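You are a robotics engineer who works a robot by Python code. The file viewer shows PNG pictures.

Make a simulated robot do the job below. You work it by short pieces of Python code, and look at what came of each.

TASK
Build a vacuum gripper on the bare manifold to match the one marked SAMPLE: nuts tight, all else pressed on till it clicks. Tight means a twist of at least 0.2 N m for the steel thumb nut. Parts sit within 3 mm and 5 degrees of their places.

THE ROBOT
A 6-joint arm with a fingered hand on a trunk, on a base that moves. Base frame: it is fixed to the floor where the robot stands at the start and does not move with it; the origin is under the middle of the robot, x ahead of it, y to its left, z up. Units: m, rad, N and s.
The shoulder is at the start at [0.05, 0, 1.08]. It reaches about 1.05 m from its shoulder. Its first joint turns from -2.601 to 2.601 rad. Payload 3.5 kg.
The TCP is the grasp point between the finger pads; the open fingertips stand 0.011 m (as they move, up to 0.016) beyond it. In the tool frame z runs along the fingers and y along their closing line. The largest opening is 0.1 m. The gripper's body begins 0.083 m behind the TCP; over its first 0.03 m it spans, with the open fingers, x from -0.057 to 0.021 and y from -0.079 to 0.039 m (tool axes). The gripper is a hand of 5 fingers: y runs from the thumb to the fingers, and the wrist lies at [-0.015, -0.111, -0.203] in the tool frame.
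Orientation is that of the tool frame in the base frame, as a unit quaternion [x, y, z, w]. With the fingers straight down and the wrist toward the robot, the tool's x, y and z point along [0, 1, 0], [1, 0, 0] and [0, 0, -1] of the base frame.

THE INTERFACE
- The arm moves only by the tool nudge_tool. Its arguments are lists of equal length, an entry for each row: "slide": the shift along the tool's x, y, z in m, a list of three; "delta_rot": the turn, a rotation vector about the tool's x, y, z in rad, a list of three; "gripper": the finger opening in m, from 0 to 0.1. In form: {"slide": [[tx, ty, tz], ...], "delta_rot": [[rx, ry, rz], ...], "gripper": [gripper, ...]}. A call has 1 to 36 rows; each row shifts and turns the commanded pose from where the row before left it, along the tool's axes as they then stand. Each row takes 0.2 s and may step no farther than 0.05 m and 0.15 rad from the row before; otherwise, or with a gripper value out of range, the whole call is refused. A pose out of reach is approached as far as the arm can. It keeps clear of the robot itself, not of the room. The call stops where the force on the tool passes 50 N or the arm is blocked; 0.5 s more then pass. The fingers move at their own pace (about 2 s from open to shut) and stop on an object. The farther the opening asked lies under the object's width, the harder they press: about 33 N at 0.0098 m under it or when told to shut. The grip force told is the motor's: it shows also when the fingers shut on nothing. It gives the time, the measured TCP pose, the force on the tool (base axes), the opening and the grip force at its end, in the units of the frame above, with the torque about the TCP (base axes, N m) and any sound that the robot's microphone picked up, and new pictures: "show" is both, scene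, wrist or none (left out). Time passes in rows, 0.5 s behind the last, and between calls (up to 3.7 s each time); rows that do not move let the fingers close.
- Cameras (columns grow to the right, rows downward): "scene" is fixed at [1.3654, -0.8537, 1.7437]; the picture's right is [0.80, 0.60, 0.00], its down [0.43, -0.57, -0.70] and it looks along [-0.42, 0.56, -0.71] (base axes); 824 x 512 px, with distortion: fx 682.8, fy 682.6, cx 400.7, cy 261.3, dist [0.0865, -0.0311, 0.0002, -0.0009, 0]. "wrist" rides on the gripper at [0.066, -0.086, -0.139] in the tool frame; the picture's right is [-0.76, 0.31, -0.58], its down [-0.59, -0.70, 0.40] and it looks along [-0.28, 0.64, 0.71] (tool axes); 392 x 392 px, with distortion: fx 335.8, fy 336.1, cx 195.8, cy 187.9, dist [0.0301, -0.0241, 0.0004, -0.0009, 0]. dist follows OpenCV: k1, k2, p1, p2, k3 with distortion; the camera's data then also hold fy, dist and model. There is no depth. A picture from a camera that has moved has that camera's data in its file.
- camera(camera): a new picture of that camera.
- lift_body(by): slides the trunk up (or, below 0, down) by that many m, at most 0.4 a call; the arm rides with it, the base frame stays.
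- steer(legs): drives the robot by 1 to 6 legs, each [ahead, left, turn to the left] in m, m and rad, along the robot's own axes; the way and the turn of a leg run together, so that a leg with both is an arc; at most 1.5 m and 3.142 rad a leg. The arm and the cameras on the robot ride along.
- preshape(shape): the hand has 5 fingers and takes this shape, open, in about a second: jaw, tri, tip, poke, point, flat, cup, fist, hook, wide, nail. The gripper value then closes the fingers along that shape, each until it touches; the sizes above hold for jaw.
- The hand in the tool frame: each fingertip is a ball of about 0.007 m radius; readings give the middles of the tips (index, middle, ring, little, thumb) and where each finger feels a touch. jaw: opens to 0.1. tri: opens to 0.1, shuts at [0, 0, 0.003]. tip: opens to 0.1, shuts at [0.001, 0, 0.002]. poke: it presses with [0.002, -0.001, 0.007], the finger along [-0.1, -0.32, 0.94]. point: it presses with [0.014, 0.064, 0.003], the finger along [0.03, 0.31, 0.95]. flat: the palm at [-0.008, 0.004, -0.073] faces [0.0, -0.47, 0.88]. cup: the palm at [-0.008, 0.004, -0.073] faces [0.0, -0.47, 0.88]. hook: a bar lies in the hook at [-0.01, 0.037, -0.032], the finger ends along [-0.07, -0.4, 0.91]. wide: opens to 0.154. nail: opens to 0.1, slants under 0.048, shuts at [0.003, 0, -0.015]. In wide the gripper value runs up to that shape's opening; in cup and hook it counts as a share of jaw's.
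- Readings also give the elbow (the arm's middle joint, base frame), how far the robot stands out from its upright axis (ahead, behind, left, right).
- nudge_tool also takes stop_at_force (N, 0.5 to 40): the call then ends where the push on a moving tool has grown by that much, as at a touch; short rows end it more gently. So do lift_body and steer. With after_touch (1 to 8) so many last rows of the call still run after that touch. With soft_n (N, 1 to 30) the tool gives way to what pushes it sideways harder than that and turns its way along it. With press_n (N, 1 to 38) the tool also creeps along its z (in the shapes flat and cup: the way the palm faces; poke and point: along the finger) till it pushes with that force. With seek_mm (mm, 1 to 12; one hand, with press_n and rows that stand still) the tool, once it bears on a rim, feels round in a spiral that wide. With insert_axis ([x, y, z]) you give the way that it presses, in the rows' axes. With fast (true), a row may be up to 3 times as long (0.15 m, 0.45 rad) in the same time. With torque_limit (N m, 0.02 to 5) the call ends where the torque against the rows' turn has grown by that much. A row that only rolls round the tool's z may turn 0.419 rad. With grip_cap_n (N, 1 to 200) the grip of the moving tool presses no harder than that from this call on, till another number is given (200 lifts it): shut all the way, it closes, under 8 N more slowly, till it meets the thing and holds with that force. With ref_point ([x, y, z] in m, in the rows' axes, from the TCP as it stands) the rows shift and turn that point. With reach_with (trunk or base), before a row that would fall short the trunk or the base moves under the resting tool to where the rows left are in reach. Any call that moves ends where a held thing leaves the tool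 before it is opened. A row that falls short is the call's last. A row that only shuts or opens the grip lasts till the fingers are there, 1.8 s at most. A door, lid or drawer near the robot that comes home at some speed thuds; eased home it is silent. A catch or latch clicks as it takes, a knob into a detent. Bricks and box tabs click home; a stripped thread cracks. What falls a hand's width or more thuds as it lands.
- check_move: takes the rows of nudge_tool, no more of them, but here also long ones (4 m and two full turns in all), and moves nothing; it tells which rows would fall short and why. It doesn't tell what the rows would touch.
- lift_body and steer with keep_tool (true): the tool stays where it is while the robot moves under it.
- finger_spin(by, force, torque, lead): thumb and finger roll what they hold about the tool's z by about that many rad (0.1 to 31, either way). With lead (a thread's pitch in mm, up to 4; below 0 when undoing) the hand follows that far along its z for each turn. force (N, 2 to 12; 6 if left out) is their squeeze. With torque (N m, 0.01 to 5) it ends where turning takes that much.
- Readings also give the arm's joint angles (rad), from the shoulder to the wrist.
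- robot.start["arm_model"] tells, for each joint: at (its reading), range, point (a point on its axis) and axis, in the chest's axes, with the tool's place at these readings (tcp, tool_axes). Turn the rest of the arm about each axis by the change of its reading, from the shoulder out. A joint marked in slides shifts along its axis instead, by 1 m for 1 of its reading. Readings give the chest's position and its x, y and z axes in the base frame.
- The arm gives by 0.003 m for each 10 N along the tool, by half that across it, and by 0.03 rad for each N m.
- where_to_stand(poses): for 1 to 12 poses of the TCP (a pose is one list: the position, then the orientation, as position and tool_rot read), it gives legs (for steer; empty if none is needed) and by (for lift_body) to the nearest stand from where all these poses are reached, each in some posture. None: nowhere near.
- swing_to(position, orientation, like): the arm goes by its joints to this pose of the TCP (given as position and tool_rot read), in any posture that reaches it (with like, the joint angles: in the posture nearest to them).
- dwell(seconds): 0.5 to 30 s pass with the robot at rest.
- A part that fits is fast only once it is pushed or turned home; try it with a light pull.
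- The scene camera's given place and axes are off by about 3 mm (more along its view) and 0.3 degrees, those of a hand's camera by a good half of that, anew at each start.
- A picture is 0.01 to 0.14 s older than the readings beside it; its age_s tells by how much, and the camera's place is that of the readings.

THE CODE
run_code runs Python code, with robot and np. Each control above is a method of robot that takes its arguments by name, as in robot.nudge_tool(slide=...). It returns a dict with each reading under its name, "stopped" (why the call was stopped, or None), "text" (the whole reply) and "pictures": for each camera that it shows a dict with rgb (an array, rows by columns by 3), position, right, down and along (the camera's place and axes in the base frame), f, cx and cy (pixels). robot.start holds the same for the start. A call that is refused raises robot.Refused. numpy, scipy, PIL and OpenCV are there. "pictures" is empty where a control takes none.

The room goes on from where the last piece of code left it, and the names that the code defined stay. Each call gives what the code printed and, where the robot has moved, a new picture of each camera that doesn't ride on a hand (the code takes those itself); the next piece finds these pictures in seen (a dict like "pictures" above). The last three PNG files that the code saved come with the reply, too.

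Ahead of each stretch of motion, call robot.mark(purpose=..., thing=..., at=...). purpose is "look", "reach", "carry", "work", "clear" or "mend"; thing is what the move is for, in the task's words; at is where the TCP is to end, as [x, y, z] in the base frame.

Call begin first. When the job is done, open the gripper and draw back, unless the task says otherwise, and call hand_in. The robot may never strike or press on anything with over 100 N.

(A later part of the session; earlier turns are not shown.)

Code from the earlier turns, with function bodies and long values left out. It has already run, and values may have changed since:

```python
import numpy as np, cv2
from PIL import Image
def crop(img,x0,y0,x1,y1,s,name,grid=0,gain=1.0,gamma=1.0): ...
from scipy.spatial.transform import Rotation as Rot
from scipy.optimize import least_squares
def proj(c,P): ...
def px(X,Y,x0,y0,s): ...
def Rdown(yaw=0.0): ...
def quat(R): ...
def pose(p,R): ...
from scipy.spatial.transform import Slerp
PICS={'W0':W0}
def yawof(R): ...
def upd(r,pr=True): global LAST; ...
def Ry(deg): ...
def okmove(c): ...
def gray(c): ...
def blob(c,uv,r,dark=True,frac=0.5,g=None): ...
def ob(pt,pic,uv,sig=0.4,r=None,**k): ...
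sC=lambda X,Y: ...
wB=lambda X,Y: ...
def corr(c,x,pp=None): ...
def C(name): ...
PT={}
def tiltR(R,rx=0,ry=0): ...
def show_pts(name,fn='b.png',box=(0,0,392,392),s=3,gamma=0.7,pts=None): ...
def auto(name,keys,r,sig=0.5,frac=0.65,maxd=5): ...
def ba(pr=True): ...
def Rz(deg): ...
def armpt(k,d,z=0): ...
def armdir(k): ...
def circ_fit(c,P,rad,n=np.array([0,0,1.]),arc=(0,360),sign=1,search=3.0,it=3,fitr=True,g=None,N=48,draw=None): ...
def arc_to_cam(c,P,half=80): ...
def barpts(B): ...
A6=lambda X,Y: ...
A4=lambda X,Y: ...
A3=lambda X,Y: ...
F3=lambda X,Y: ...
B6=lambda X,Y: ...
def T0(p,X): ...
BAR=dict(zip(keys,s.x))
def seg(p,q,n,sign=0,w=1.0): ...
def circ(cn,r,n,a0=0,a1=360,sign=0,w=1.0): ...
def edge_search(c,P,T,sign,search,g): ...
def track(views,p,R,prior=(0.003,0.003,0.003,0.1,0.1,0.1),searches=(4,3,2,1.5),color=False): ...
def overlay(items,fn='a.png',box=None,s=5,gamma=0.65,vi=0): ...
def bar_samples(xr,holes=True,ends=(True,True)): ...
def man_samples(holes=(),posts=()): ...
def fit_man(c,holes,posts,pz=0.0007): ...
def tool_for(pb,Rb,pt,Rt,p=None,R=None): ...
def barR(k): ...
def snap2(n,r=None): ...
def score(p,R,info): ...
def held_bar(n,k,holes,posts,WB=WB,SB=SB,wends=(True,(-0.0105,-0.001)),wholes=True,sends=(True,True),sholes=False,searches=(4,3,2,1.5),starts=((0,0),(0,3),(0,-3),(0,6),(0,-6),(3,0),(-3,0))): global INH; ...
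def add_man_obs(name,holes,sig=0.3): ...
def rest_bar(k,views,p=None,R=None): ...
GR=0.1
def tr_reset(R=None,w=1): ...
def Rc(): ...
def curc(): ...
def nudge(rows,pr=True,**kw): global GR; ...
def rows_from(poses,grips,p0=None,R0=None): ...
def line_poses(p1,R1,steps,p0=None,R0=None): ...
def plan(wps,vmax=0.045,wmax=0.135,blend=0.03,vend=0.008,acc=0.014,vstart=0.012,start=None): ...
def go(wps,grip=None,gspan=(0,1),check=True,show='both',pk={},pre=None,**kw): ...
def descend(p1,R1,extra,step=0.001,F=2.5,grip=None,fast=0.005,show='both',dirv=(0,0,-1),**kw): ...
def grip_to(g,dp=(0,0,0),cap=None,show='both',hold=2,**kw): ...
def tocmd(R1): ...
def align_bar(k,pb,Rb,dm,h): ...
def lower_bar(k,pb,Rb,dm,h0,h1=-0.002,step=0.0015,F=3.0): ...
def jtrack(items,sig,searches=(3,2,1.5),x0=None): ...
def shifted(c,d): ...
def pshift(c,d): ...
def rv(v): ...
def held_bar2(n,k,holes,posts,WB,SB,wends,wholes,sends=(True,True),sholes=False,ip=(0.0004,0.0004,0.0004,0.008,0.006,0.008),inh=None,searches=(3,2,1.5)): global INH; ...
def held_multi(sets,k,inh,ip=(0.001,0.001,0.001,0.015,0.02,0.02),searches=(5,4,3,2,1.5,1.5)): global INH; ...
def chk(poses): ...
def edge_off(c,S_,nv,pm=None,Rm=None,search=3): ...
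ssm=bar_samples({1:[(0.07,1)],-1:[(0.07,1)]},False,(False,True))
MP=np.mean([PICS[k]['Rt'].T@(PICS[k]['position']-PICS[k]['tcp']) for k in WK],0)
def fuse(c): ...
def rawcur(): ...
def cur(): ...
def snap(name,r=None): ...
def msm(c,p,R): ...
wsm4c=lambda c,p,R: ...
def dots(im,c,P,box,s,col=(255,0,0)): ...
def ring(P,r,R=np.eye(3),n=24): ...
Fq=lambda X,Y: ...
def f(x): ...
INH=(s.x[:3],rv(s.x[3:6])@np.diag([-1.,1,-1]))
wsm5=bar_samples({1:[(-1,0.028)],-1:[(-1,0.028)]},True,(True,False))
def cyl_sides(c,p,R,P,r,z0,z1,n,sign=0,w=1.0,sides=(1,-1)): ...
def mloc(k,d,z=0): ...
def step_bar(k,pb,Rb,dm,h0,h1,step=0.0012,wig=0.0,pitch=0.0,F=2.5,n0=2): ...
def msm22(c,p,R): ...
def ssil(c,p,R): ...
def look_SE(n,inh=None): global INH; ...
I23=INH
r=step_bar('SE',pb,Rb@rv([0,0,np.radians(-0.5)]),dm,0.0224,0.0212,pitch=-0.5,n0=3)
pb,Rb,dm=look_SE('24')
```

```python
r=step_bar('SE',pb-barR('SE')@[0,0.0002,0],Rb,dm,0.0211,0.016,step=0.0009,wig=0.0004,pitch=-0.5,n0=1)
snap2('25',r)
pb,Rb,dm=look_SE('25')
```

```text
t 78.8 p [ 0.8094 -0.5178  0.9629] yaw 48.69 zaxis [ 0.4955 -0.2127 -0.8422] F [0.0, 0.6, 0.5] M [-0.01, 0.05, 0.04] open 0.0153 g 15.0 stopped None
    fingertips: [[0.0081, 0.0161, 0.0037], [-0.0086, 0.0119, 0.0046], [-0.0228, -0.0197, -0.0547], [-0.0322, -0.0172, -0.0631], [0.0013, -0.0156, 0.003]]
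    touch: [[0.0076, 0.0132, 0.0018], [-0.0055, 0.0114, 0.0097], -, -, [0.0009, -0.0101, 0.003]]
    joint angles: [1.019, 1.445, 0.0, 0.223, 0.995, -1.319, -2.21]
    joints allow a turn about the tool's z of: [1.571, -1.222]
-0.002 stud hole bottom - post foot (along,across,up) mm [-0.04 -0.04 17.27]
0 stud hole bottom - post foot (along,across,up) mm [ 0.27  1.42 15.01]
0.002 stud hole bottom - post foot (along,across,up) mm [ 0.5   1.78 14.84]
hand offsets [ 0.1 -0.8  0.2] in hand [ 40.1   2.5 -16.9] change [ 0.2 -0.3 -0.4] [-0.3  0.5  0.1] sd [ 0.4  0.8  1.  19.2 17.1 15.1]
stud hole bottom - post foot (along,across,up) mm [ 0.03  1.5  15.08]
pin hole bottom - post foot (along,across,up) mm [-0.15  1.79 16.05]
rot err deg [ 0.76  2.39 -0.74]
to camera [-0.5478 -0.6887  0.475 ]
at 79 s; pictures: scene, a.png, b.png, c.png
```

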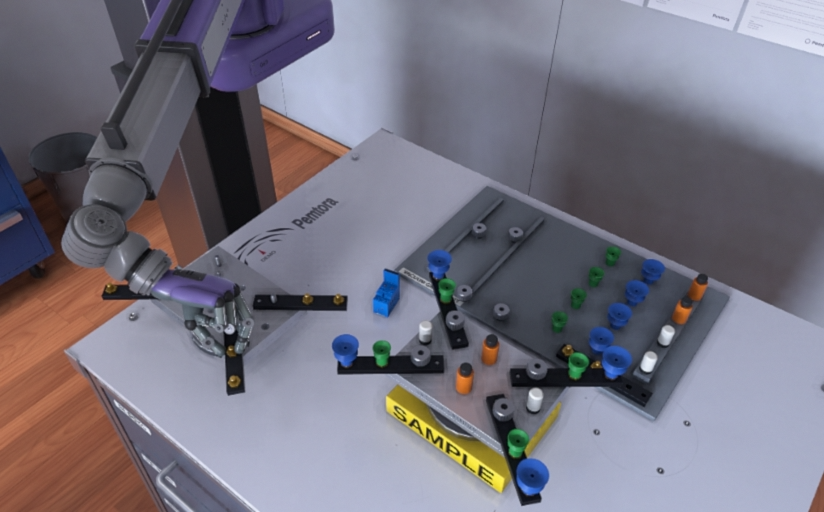

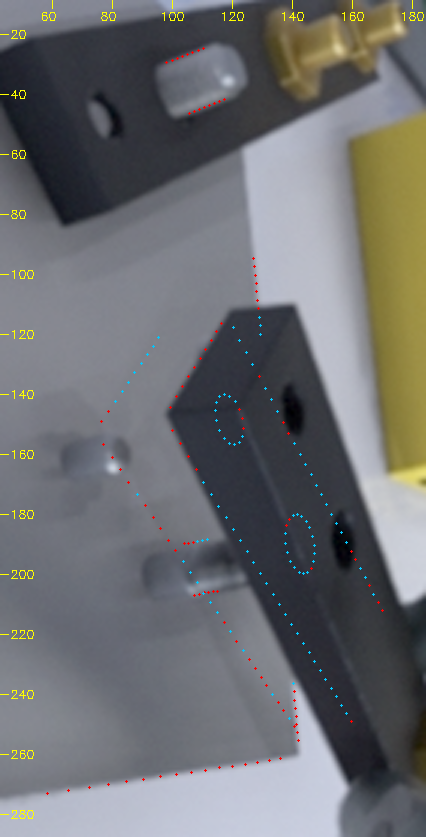

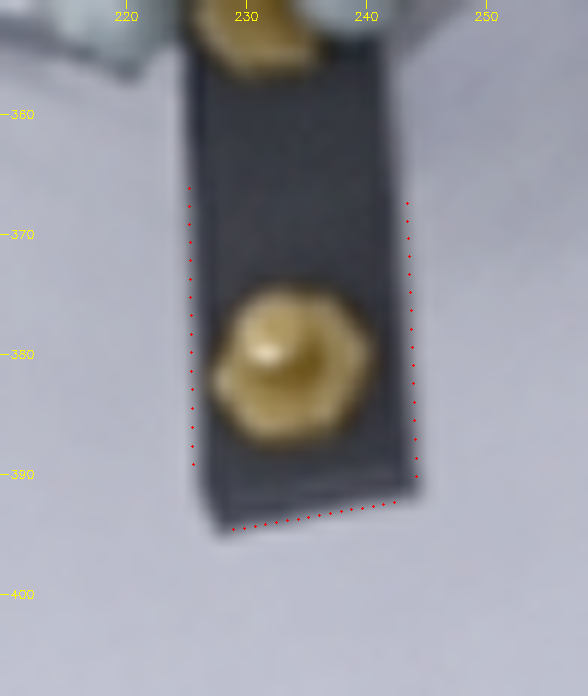

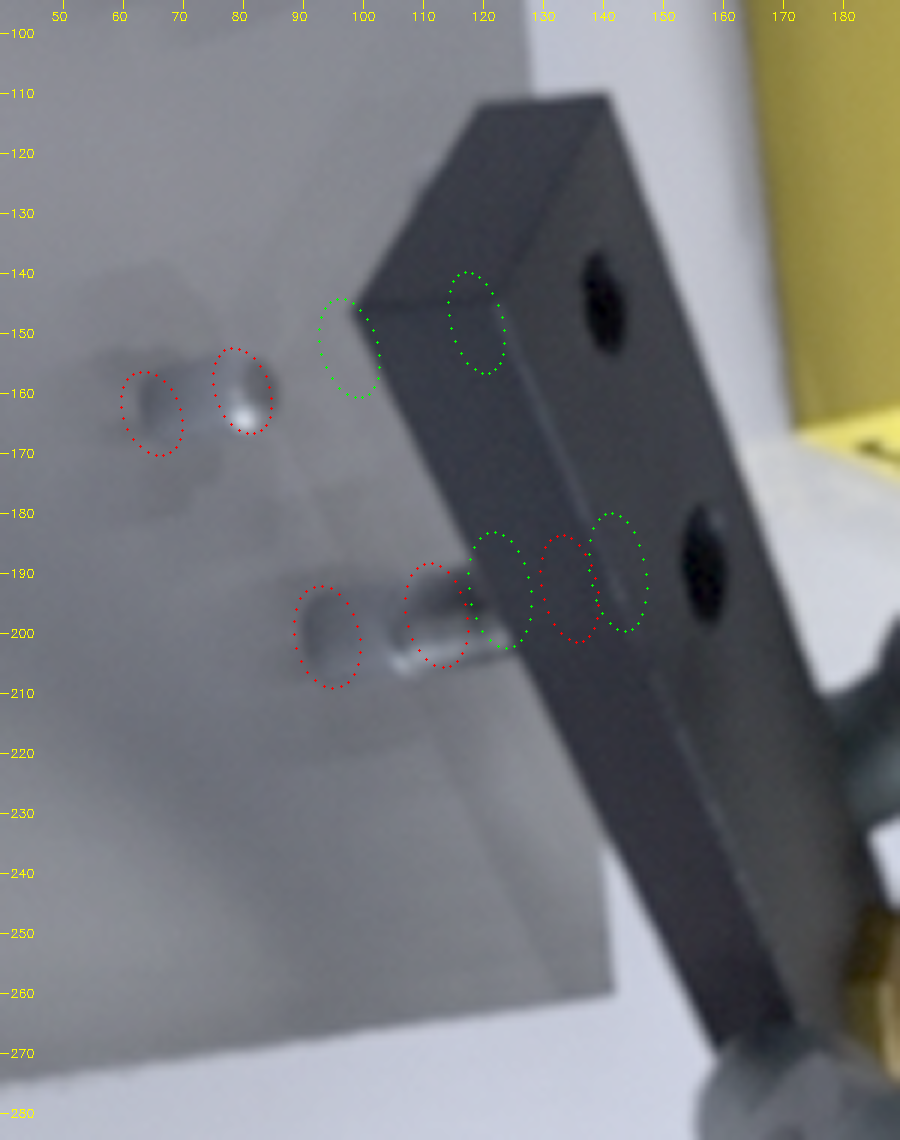

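```python
def pnp_bar(n,ow,os_,x0):
    c=C(PICS['W'+n]); M=barpts(BAR); p,R=PICS['W'+n]['tcp'],PICS['W'+n]['Rt']; cs=C('S'+n)
    def f(x):
        Rb=R@rv(x[3:6])@x0[1]; pb=p+R@x[:3]
        return np.concatenate([(proj(c,np.array([M[k] for k in ow])@Rb.T+pb)-np.array(list(ow.values()))).ravel(),(proj(cs,np.array([M[k] for k in os_])@Rb.T+pb)-np.array(list(os_.values()))).ravel()])
    s=least_squares(f,[*x0[0],0,0,0],x_scale=[1e-3]*3+[.02]*3,loss='soft_l1'); print(np.round(s.fun,1))
    return s.x[:3],rv(s.x[3:6])@x0[1]
Q=lambda X,Y:px(X,Y,40,95,6)
ih=pnp_bar('25',dict(S=Q(704,563),P=Q(604,302),c1=Q(610,92),c2=Q(500,300),c3=Q(350,311),c4=Q(480,102)),dict(e2=(227.7,395.2),e4=(244.3,391.7)),INH)
pb,Rb,dm=look_SE('25',ih); print(np.degrees(Rot.from_matrix(INH[1]@np.diag([-1.,1,-1])).as_rotvec()))
c=shifted(C(PICS['W25']),-dm); box=(80,10,140,60); im=crop(c['rgb'],*box,16,'a.png',10,gamma=0.7)
for z,rr in((0.01,0.004),(0.021,0.004),(0.022,0.003),(0.024,0.002)): dots(im,c,ring(armpt('NE',0.0228,z),rr,n=40),box,16)
Image.fromarray(im).save('a.png')
```

```text
[ 0.7  0.3  0.5  0.5  0.4 -0.7 -0.  -0.6 -0.8 -0.  -0.7  0.3 -0.2  0.3  0.8  0.7]
-0.002 stud hole bottom - post foot (along,across,up) mm [-1.38 -0.09 23.07]
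0 stud hole bottom - post foot (along,across,up) mm [-1.24  0.09 22.98]
0.002 stud hole bottom - post foot (along,across,up) mm [-1.01  0.38 22.82]
hand offsets [-0.  -0.8  0.3] in hand [ 36.2   2.8 -23.7] change [ 0.1 -0.3 -0.4] [ 0.2  0.2 -0.4] sd [ 0.2  0.6  0.7  9.1  8.5 11. ]
stud hole bottom - post foot (along,across,up) mm [-1.34 -0.02 23.04]
pin hole bottom - post foot (along,across,up) mm [-1.28 -0.   26.51]
rot err deg [-0.25  8.69 -0.04]
to camera [-0.5633 -0.7012  0.437 ]
[11.4551 39.3497 -2.0124]
at 79 s; pictures: b.png, c.png, a.png
```

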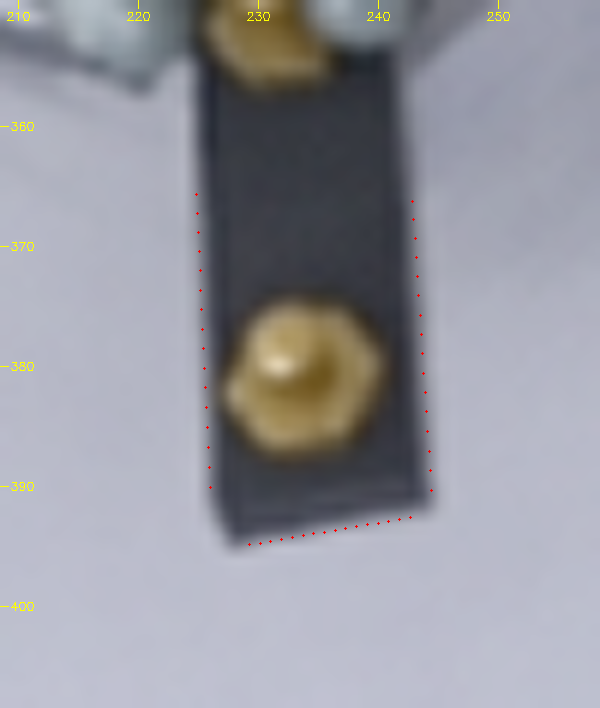

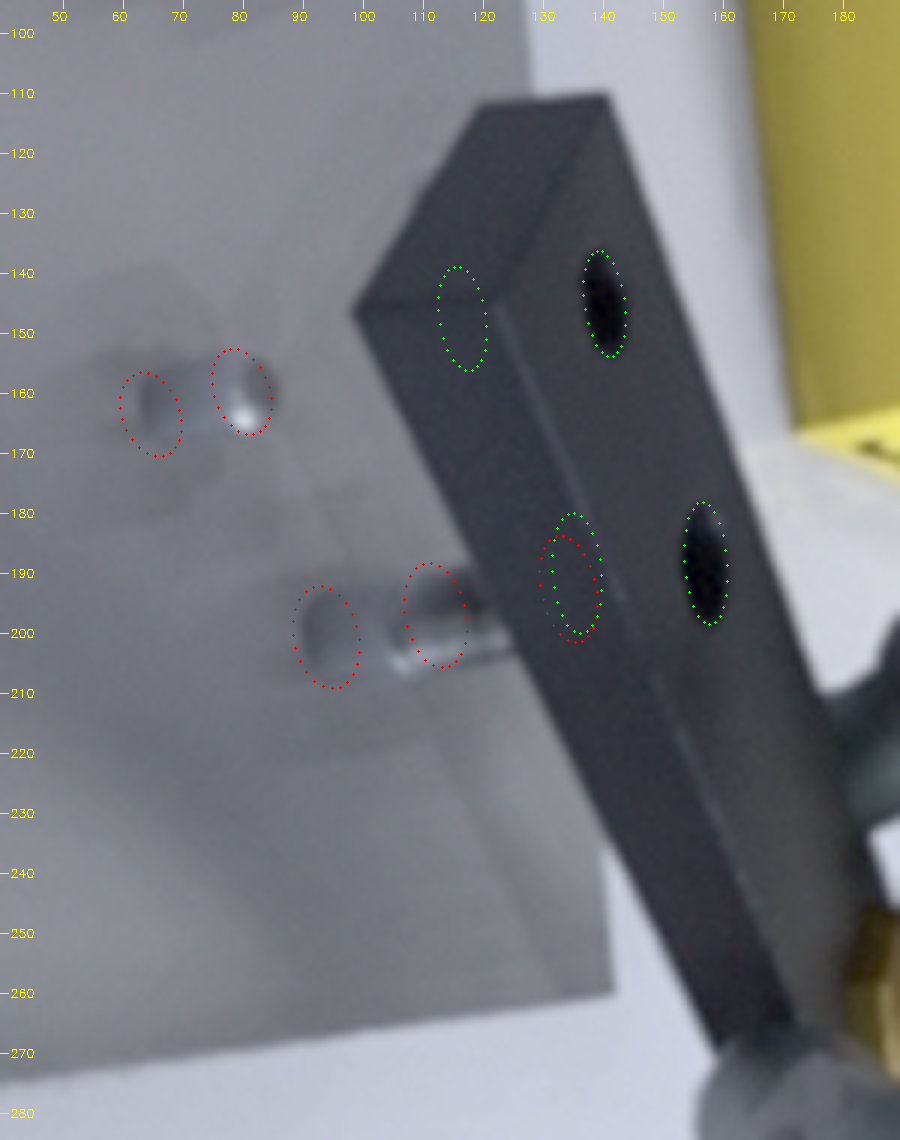

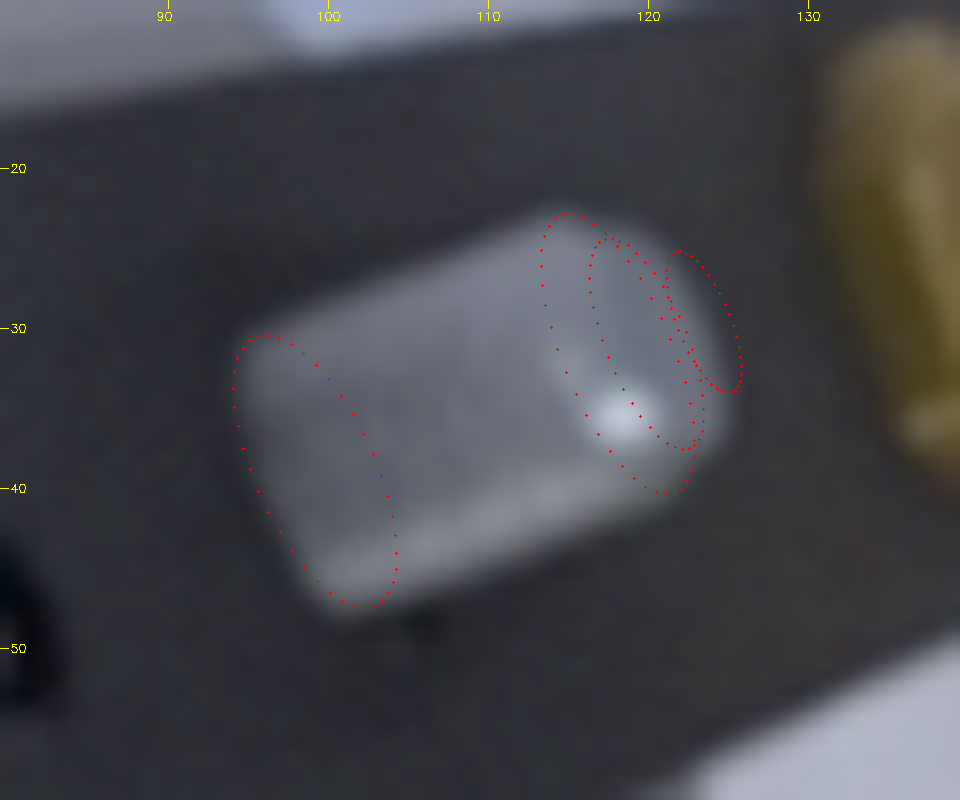

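```python
def pivot_bar(k,pb,Rb,dm,h,pitch=0.0,off=(0,0),fr=(0.15,0.4,0.7,0.9,1,1),after=()):
    p,R=cur(); Rc0=Rc(); hb=pb+Rb@[0,0,-BAR['t']]; hb0=hb+dm; hb1=armpt(k,0.0228,h)+barR(k)@[off[0],off[1],0]+dm
    Rt=barR(k)@rv([0,np.radians(pitch),0]); R1=tocmd(Rt@Rb.T@R); v=Rc0.T@(p-hb0); sl=Slerp([0,1],Rot.from_matrix([Rc0,R1])); poses=[]
    for a in fr:
        Ra=sl(a).as_matrix(); poses.append((hb0+(hb1-hb0)*a+Ra@v,Ra))
    for d in after: poses.append((hb1+Ra@v-[0,0,d],Ra))
    print(chk(poses+[(poses[-1][0]-[0,0,0.023],Ra)]))
    return nudge(rows_from(poses,[GR]*len(poses)),show='both')
r=pivot_bar('SE',pb,Rb,dm,0.0229,pitch=0.5,off=(0.0002,0),fr=(0.15,0.4,0.7,0.9,1),after=(0.0006,0.0012))
snap2('26',r)
pb,Rb,dm=look_SE('26'); print(np.degrees(Rot.from_matrix(INH[1]@np.diag([-1.,1,-1])).as_rotvec()))
```

```text
(True, 'every row is in reach')
t 80.4 p [ 0.8082 -0.5191  0.9679] yaw 50.27 zaxis [ 0.583  -0.2905 -0.7588] F [-0.1, -0.3, -1.0] M [0.0, 0.05, 0.01] open 0.0156 g 15.6 stopped None
    fingertips: [[0.0083, 0.0176, 0.0037], [-0.0086, 0.0119, 0.0046], [-0.0228, -0.0197, -0.0547], [-0.0322, -0.0172, -0.0631], [0.0001, -0.0154, 0.0033]]
    touch: [[0.0071, 0.0125, 0.0024], [-0.006, 0.0117, 0.0085], -, -, [0.0002, -0.0107, 0.0031]]
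    joint angles: [1.031, 1.426, 0.0, 0.204, 1.08, -1.255, -2.356]
    joints allow a turn about the tool's z of: [1.745, -1.047]
-0.002 stud hole bottom - post foot (along,across,up) mm [-0.46 -1.38 20.2 ]
0 stud hole bottom - post foot (along,across,up) mm [-0.19 -1.1  20.09]
0.002 stud hole bottom - post foot (along,across,up) mm [ 0.1  -0.8  19.97]
hand offsets [-0.7  0.7 -0.1] in hand [ 37.1   2.2 -22. ] change [-0.  0.  0.] [ 0.  -0.1 -0. ] sd [ 0.3  0.6  0.8  9.   9.7 11.2]
stud hole bottom - post foot (along,across,up) mm [ 0.14 -0.78 19.95]
pin hole bottom - post foot (along,across,up) mm [-0.04 -0.91 18.89]
rot err deg [-0.77 -2.65  0.31]
to camera [-0.6197 -0.6979  0.3591]
[11.9463 36.4181 -2.8607]
at 80 s; pictures: scene, a.png, b.png, c.png
```

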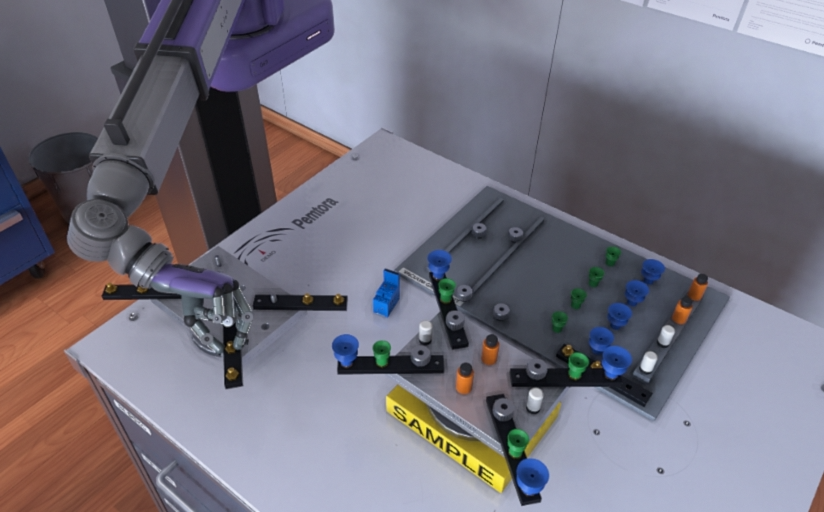

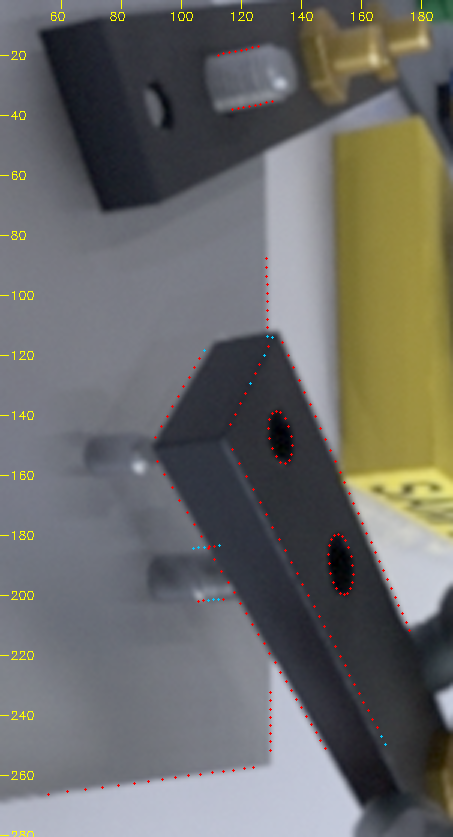

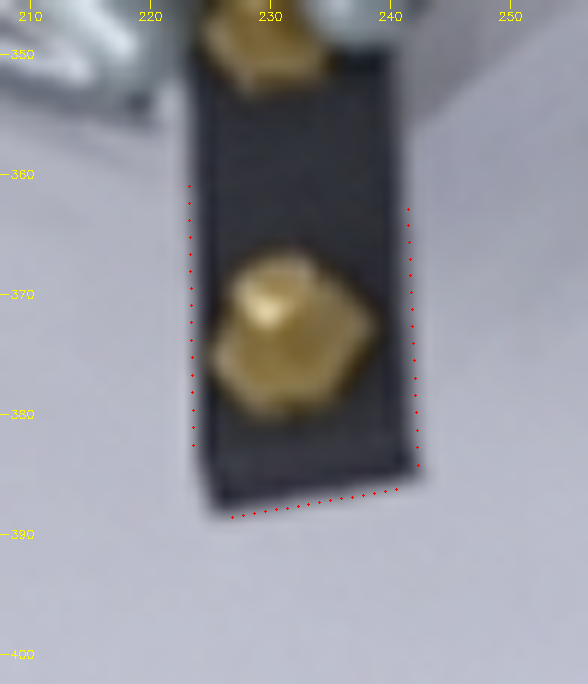

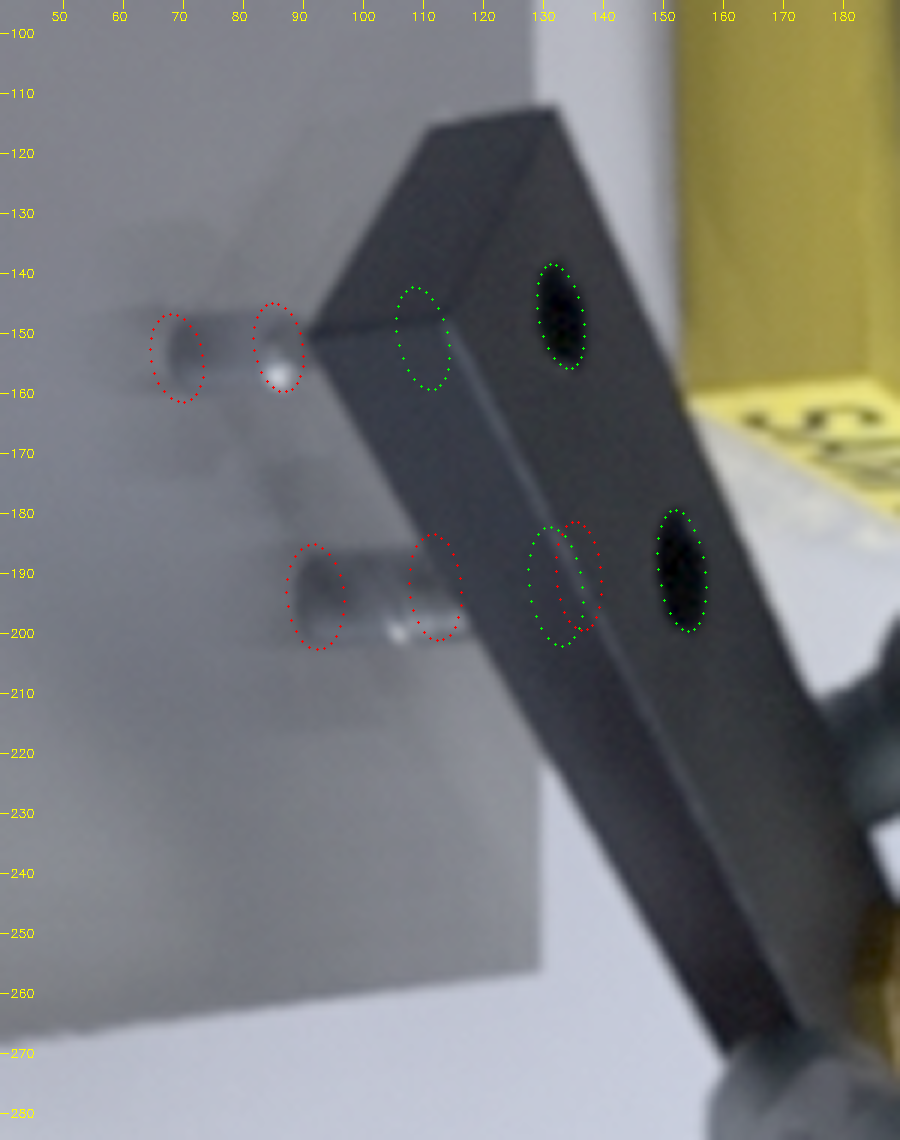

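```python
def slide_bar(pb,Rb,dm,dz,rot=(0,0,0),dxy=(0,0),k='SE',step=0.0012,F=2.5):
    p,R=cur(); Rc0=Rc(); hb0=pb+Rb@[0,0,-BAR['t']]+dm; v=Rc0.T@(p-hb0); n=int(np.ceil(dz/step)); poses=[]; Bk=barR(k)
    for i in range(n):
        a=(i+1)/n; b=min(1,a*2); Ra=rv(Bk@np.radians(rot)*b)@Rc0; poses.append((hb0+Bk@[dxy[0]*b,dxy[1]*b,-dz*a]+Ra@v,Ra))
    return nudge(rows_from(poses,[GR]*n),stop_at_force=F,show='both')
r=slide_bar(pb,Rb,dm,0.008,rot=(0.4,1.0,0),dxy=(0,0.0002))
snap2('27',r)
def msm22(c,p,R):
    return seg((0.105,0.018,0),(0.105,0.034,0),10)+seg((0.105,-0.068,0),(0.105,-0.058,0),8)+seg((0.04,-0.07,0),(0.1,-0.07,0),16,w=0.7)+cyl_sides(c,p,R,mloc('NE',0.0228),0.004,0.011,0.019,8)
pb,Rb,dm=look_SE('27'); print(np.degrees(Rot.from_matrix(INH[1]@np.diag([-1.,1,-1])).as_rotvec()))
```

```text
t 82.2 p [ 0.808  -0.5178  0.958 ] yaw 50.07 zaxis [ 0.5742 -0.2762 -0.7707] F [0.4, -0.3, -1.2] M [0.03, -0.01, -0.02] open 0.0156 g 14.8 stopped None
    fingertips: [[0.0083, 0.0176, 0.0037], [-0.0086, 0.0119, 0.0046], [-0.0228, -0.0197, -0.0547], [-0.0322, -0.0172, -0.0631], [-0.0008, -0.016, 0.0016]]
    touch: [[0.0069, 0.0125, 0.002], [-0.0062, 0.0105, 0.0099], -, -, [-0.0002, -0.0109, 0.0029]]
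    joint angles: [1.03, 1.415, 0.0, 0.209, 1.075, -1.258, -2.347]
    joints allow a turn about the tool's z of: [1.745, -1.047]
-0.002 stud hole bottom - post foot (along,across,up) mm [ 1.   -1.18 11.79]
0 stud hole bottom - post foot (along,across,up) mm [ 1.15 -0.94 11.71]
0.002 stud hole bottom - post foot (along,across,up) mm [ 1.41 -0.64 11.59]
hand offsets [ 0.6 -1.2  0.6] in hand [ 36.8   1.8 -22.5] change [ 0.1 -0.3 -0.4] [ 0.   0.2 -0.3] sd [ 0.3  0.6  0.8  8.9  9.3 11.1]
stud hole bottom - post foot (along,across,up) mm [ 1.13 -1.01 11.75]
pin hole bottom - post foot (along,across,up) mm [ 0.94 -1.33 11.26]
rot err deg [-0.74 -1.23  0.79]
to camera [-0.6141 -0.6982  0.368 ]
[11.9819 36.6745 -3.3598]
at 82 s; pictures: scene, a.png, b.png, c.png
```

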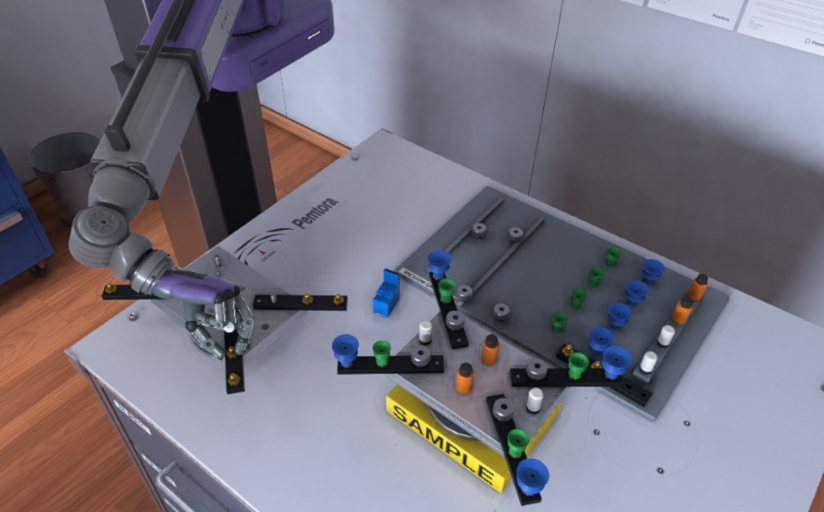

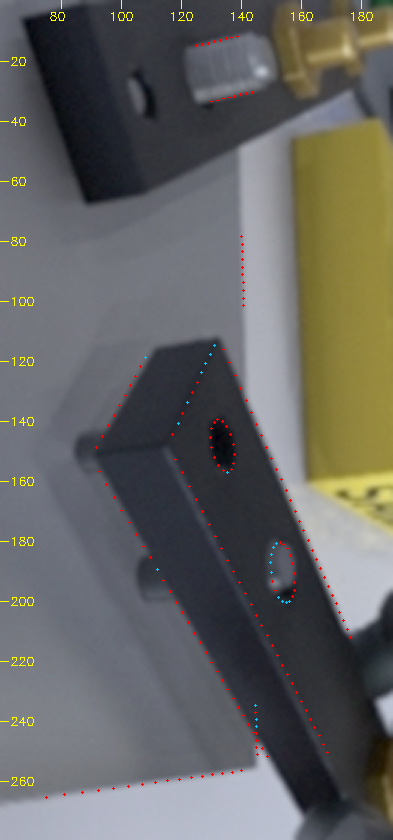

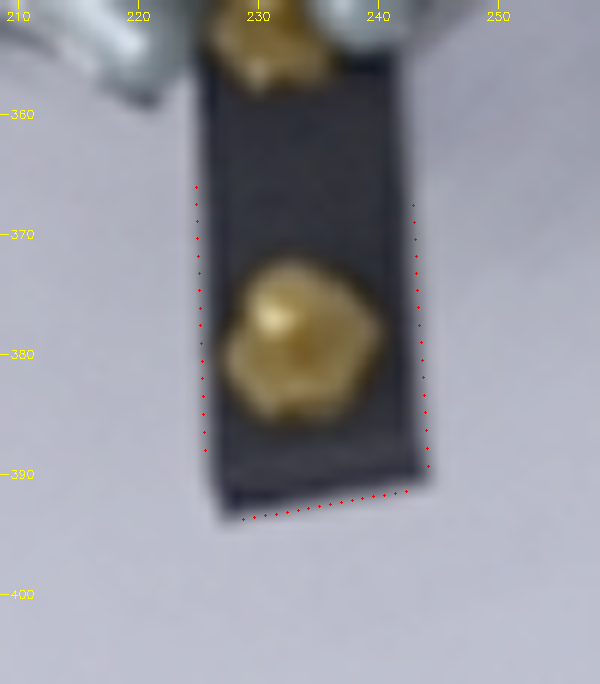

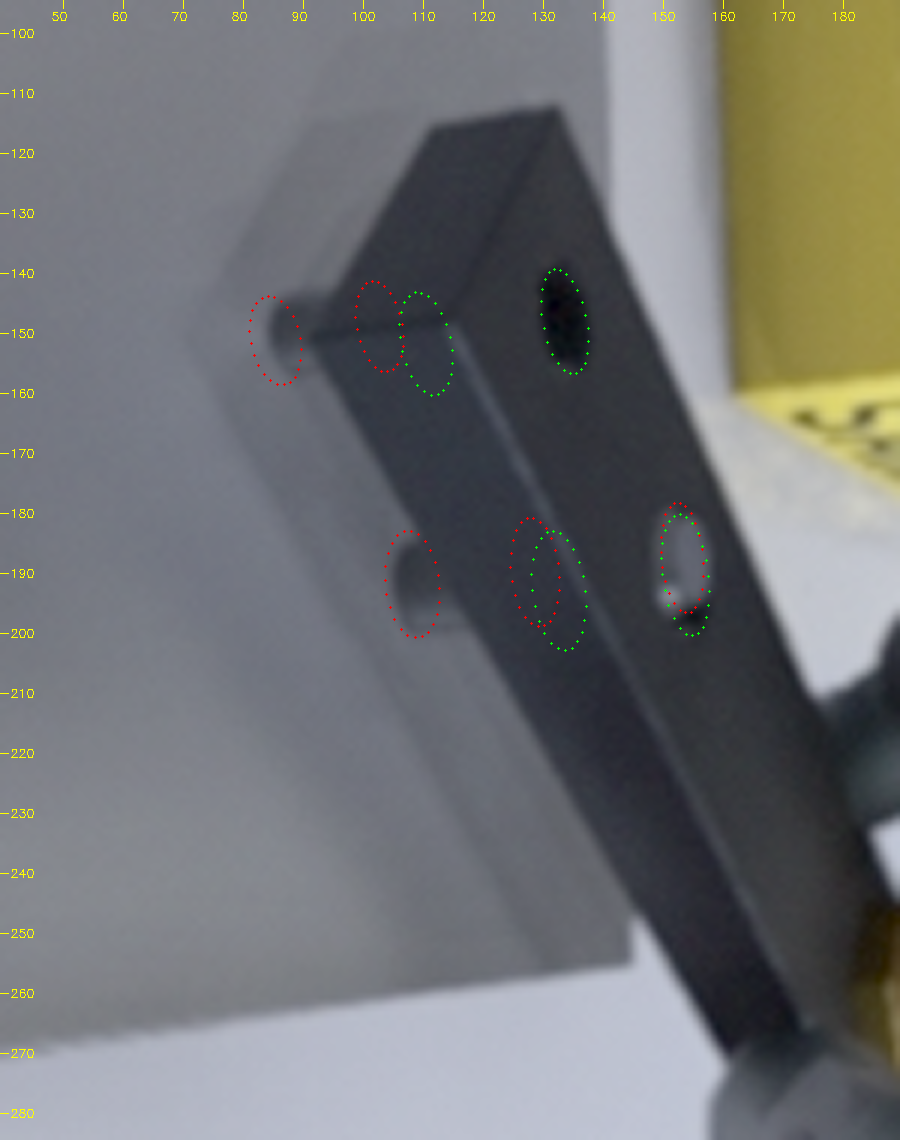

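```python
print(PICS['W27']['position'])
r=slide_bar(pb,Rb,dm,0.0115,rot=(0.3,0.3,-0.7),dxy=(-0.0004,0.0003),step=0.001)
snap2('28',r)
wsm5=bar_samples({1:[(-1,0.028)],-1:[(-1,0.028)]},False,(True,False))
pb,Rb,dm=look_SE('28'); print(np.degrees(Rot.from_matrix(INH[1]@np.diag([-1.,1,-1])).as_rotvec()))
```

```text
[ 0.6401 -0.5037  1.0082]
t 84.9 p [ 0.8085 -0.5169  0.9465] yaw 49.65 zaxis [ 0.5734 -0.2825 -0.769 ] F [0.5, 0.3, -1.1] M [0.0, -0.05, -0.02] open 0.0156 g 15.5 stopped None
    fingertips: [[0.0083, 0.0176, 0.0037], [-0.0086, 0.0119, 0.0046], [-0.0228, -0.0197, -0.0547], [-0.0322, -0.0172, -0.0631], [-0.0008, -0.016, 0.0016]]
    touch: [[0.0075, 0.013, 0.0024], [-0.0061, 0.0107, 0.0091], -, -, [-0.0012, -0.0113, 0.0035]]
    joint angles: [1.03, 1.4, 0.0, 0.208, 1.08, -1.243, -2.358]
    joints allow a turn about the tool's z of: [1.745, -1.047]
-0.002 stud hole bottom - post foot (along,across,up) mm [ 0.19 -0.48  0.89]
0 stud hole bottom - post foot (along,across,up) mm [ 0.34 -0.28  0.8 ]
0.002 stud hole bottom - post foot (along,across,up) mm [ 0.45 -0.11  0.72]
hand offsets [ 0.1 -1.   0.3] in hand [ 36.4   1.7 -22.8] change [ 0.  -0.2 -0.2] [-0.1  0.1 -0.1] sd [ 0.3  0.6  0.7  8.6  9.3 10.5]
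stud hole bottom - post foot (along,across,up) mm [ 0.32 -0.29  0.81]
pin hole bottom - post foot (along,across,up) mm [ 0.13 -0.37  0.51]
rot err deg [-0.31 -0.76  0.22]
to camera [-0.6234 -0.6922  0.3637]
[11.6012 37.2447 -3.1461]
at 85 s; pictures: scene, a.png, b.png, c.png
```

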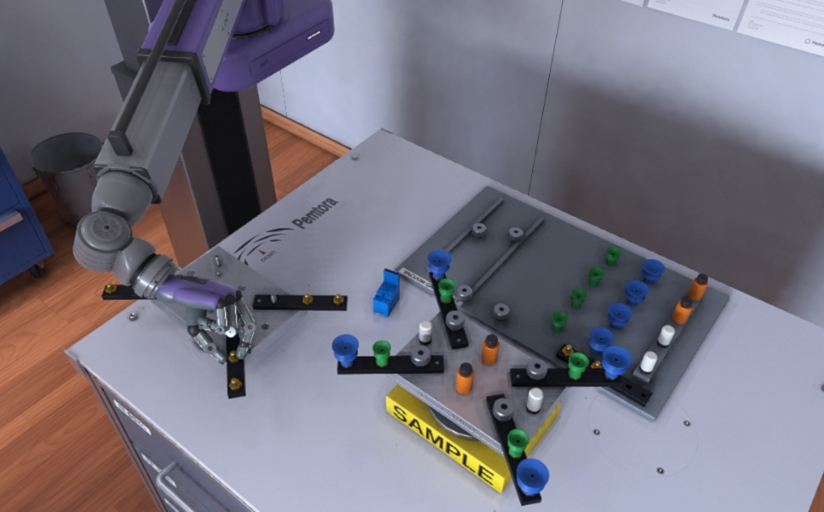

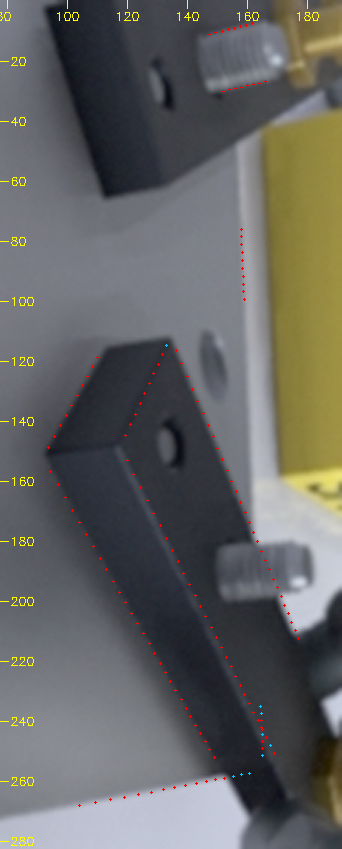

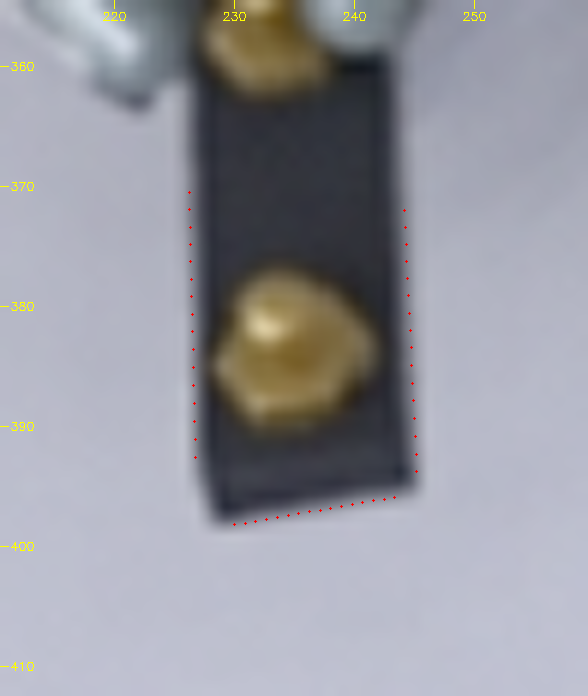

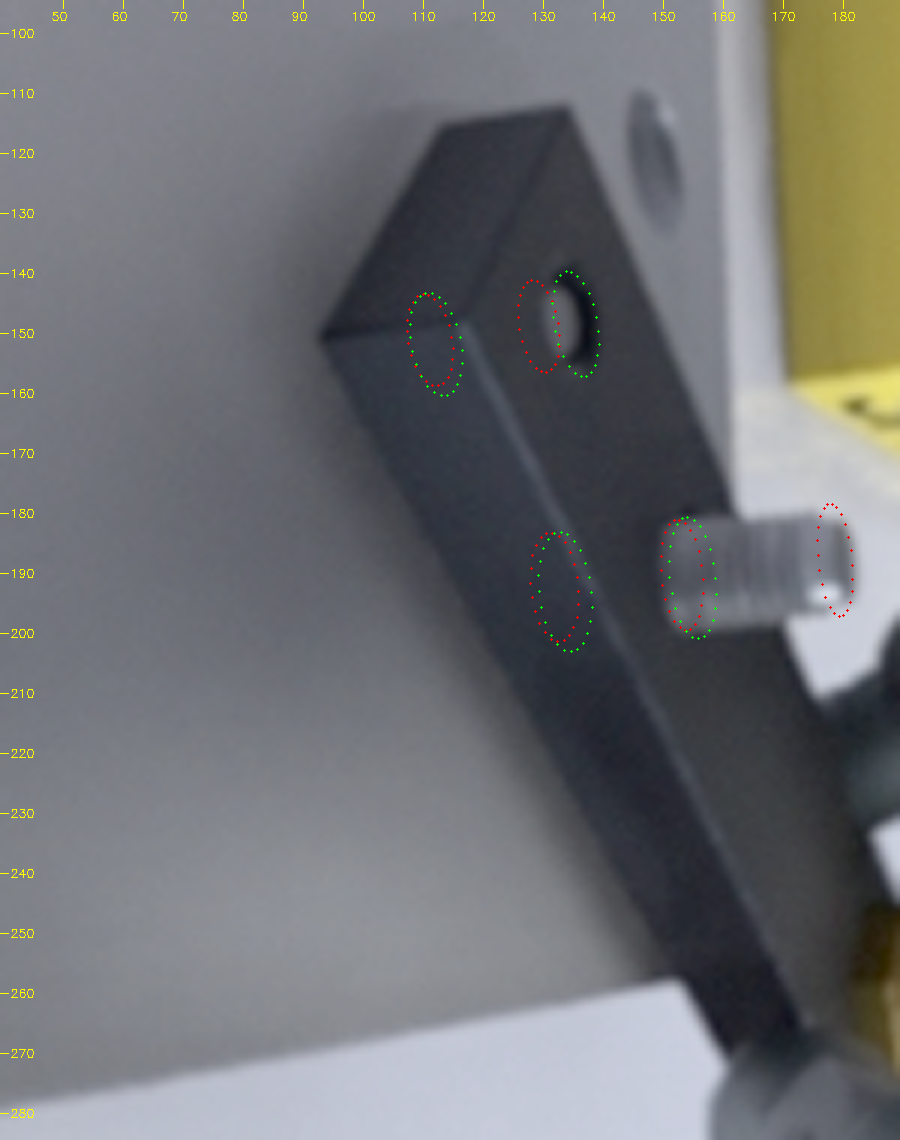

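```python
p,R=curc()
robot.mark(purpose='clear',thing='bar',at=list(p+[0,0,0.04]))
r=nudge(rows_from([(p-[0,0,0.0007],R)]*2,[0,0.036]),show='none')
pn=PT['n1'].copy()
robot.mark(purpose='reach',thing='steel thumb nut',at=[pn[0],pn[1],0.896])
p,R=curc()
wps=[(p+[0,0,0.04],R),((0.83,-0.40,1.03),Ry(10)),((0.87,-0.2,1.04),Ry(-45)),((pn[0]-0.005,pn[1]-0.02,0.98),Ry(-78)),((pn[0],pn[1],0.935),Ry(-78))]
r=go(wps,pk=dict(vstart=0.008),show='none')
r=upd(robot.preshape(shape='tip')); GR=0.1
snap2('29'); show_pts('W29','a.png'); crop(PICS['S29']['rgb'],85,235,365,415,5,'b.png',10,gamma=0.8);
```

```text
t 86.8 p [ 0.8081 -0.518   0.9477] yaw 49.52 zaxis [ 0.5727 -0.2754 -0.7721] F [-0.1, 0.0, 0.5] M [-0.01, 0.01, -0.01] open 0.0359 g 0.0 stopped None
    fingertips: [[0.0094, 0.0242, 0.0041], [-0.0095, 0.0253, 0.0043], [-0.0222, -0.0175, -0.0423], [-0.0329, -0.0175, -0.0512], [0.0003, -0.0262, 0.0029]]
    joint angles: [1.03, 1.398, 0.0, 0.209, 1.082, -1.246, -2.353]
    joints allow a turn about the tool's z of: [1.745, -1.047]
t 92.7 p [ 0.9258 -0.0303  0.9328] yaw -77.83 zaxis [-0.002  -0.0002 -1.    ] F [-0.8, 0.9, 0.5] M [0.0, -0.04, 0.03] open 0.0358 g 0.1 stopped None
    fingertips: [[0.0094, 0.0242, 0.0041], [-0.0095, 0.0253, 0.0043], [-0.0229, -0.0156, -0.0404], [-0.033, -0.0163, -0.049], [0.0003, -0.0262, 0.0029]]
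    joint angles: [-0.075, 1.454, 0.0, 0.134, -0.653, -1.396, 1.531]
    joints allow a turn about the tool's z of: [1.222, -3.665]
t 93.6 p [ 0.9258 -0.0303  0.9329] yaw -77.83 zaxis [-0.0018 -0.0022 -1.    ] F [0.7, -0.2, -0.5] M [0.0, -0.01, 0.02] open 0.0994 g 0.0 stopped None
    fingertips: [[0.0008, 0.0547, -0.0003], [-0.0092, -0.0117, -0.03], [-0.0229, -0.0156, -0.0404], [-0.033, -0.0163, -0.049], [0.0005, -0.0568, 0.0027]]
    joint angles: [-0.075, 1.454, 0.0, 0.134, -0.653, -1.396, 1.531]
at 94 s; pictures: scene, a.png, b.png
```

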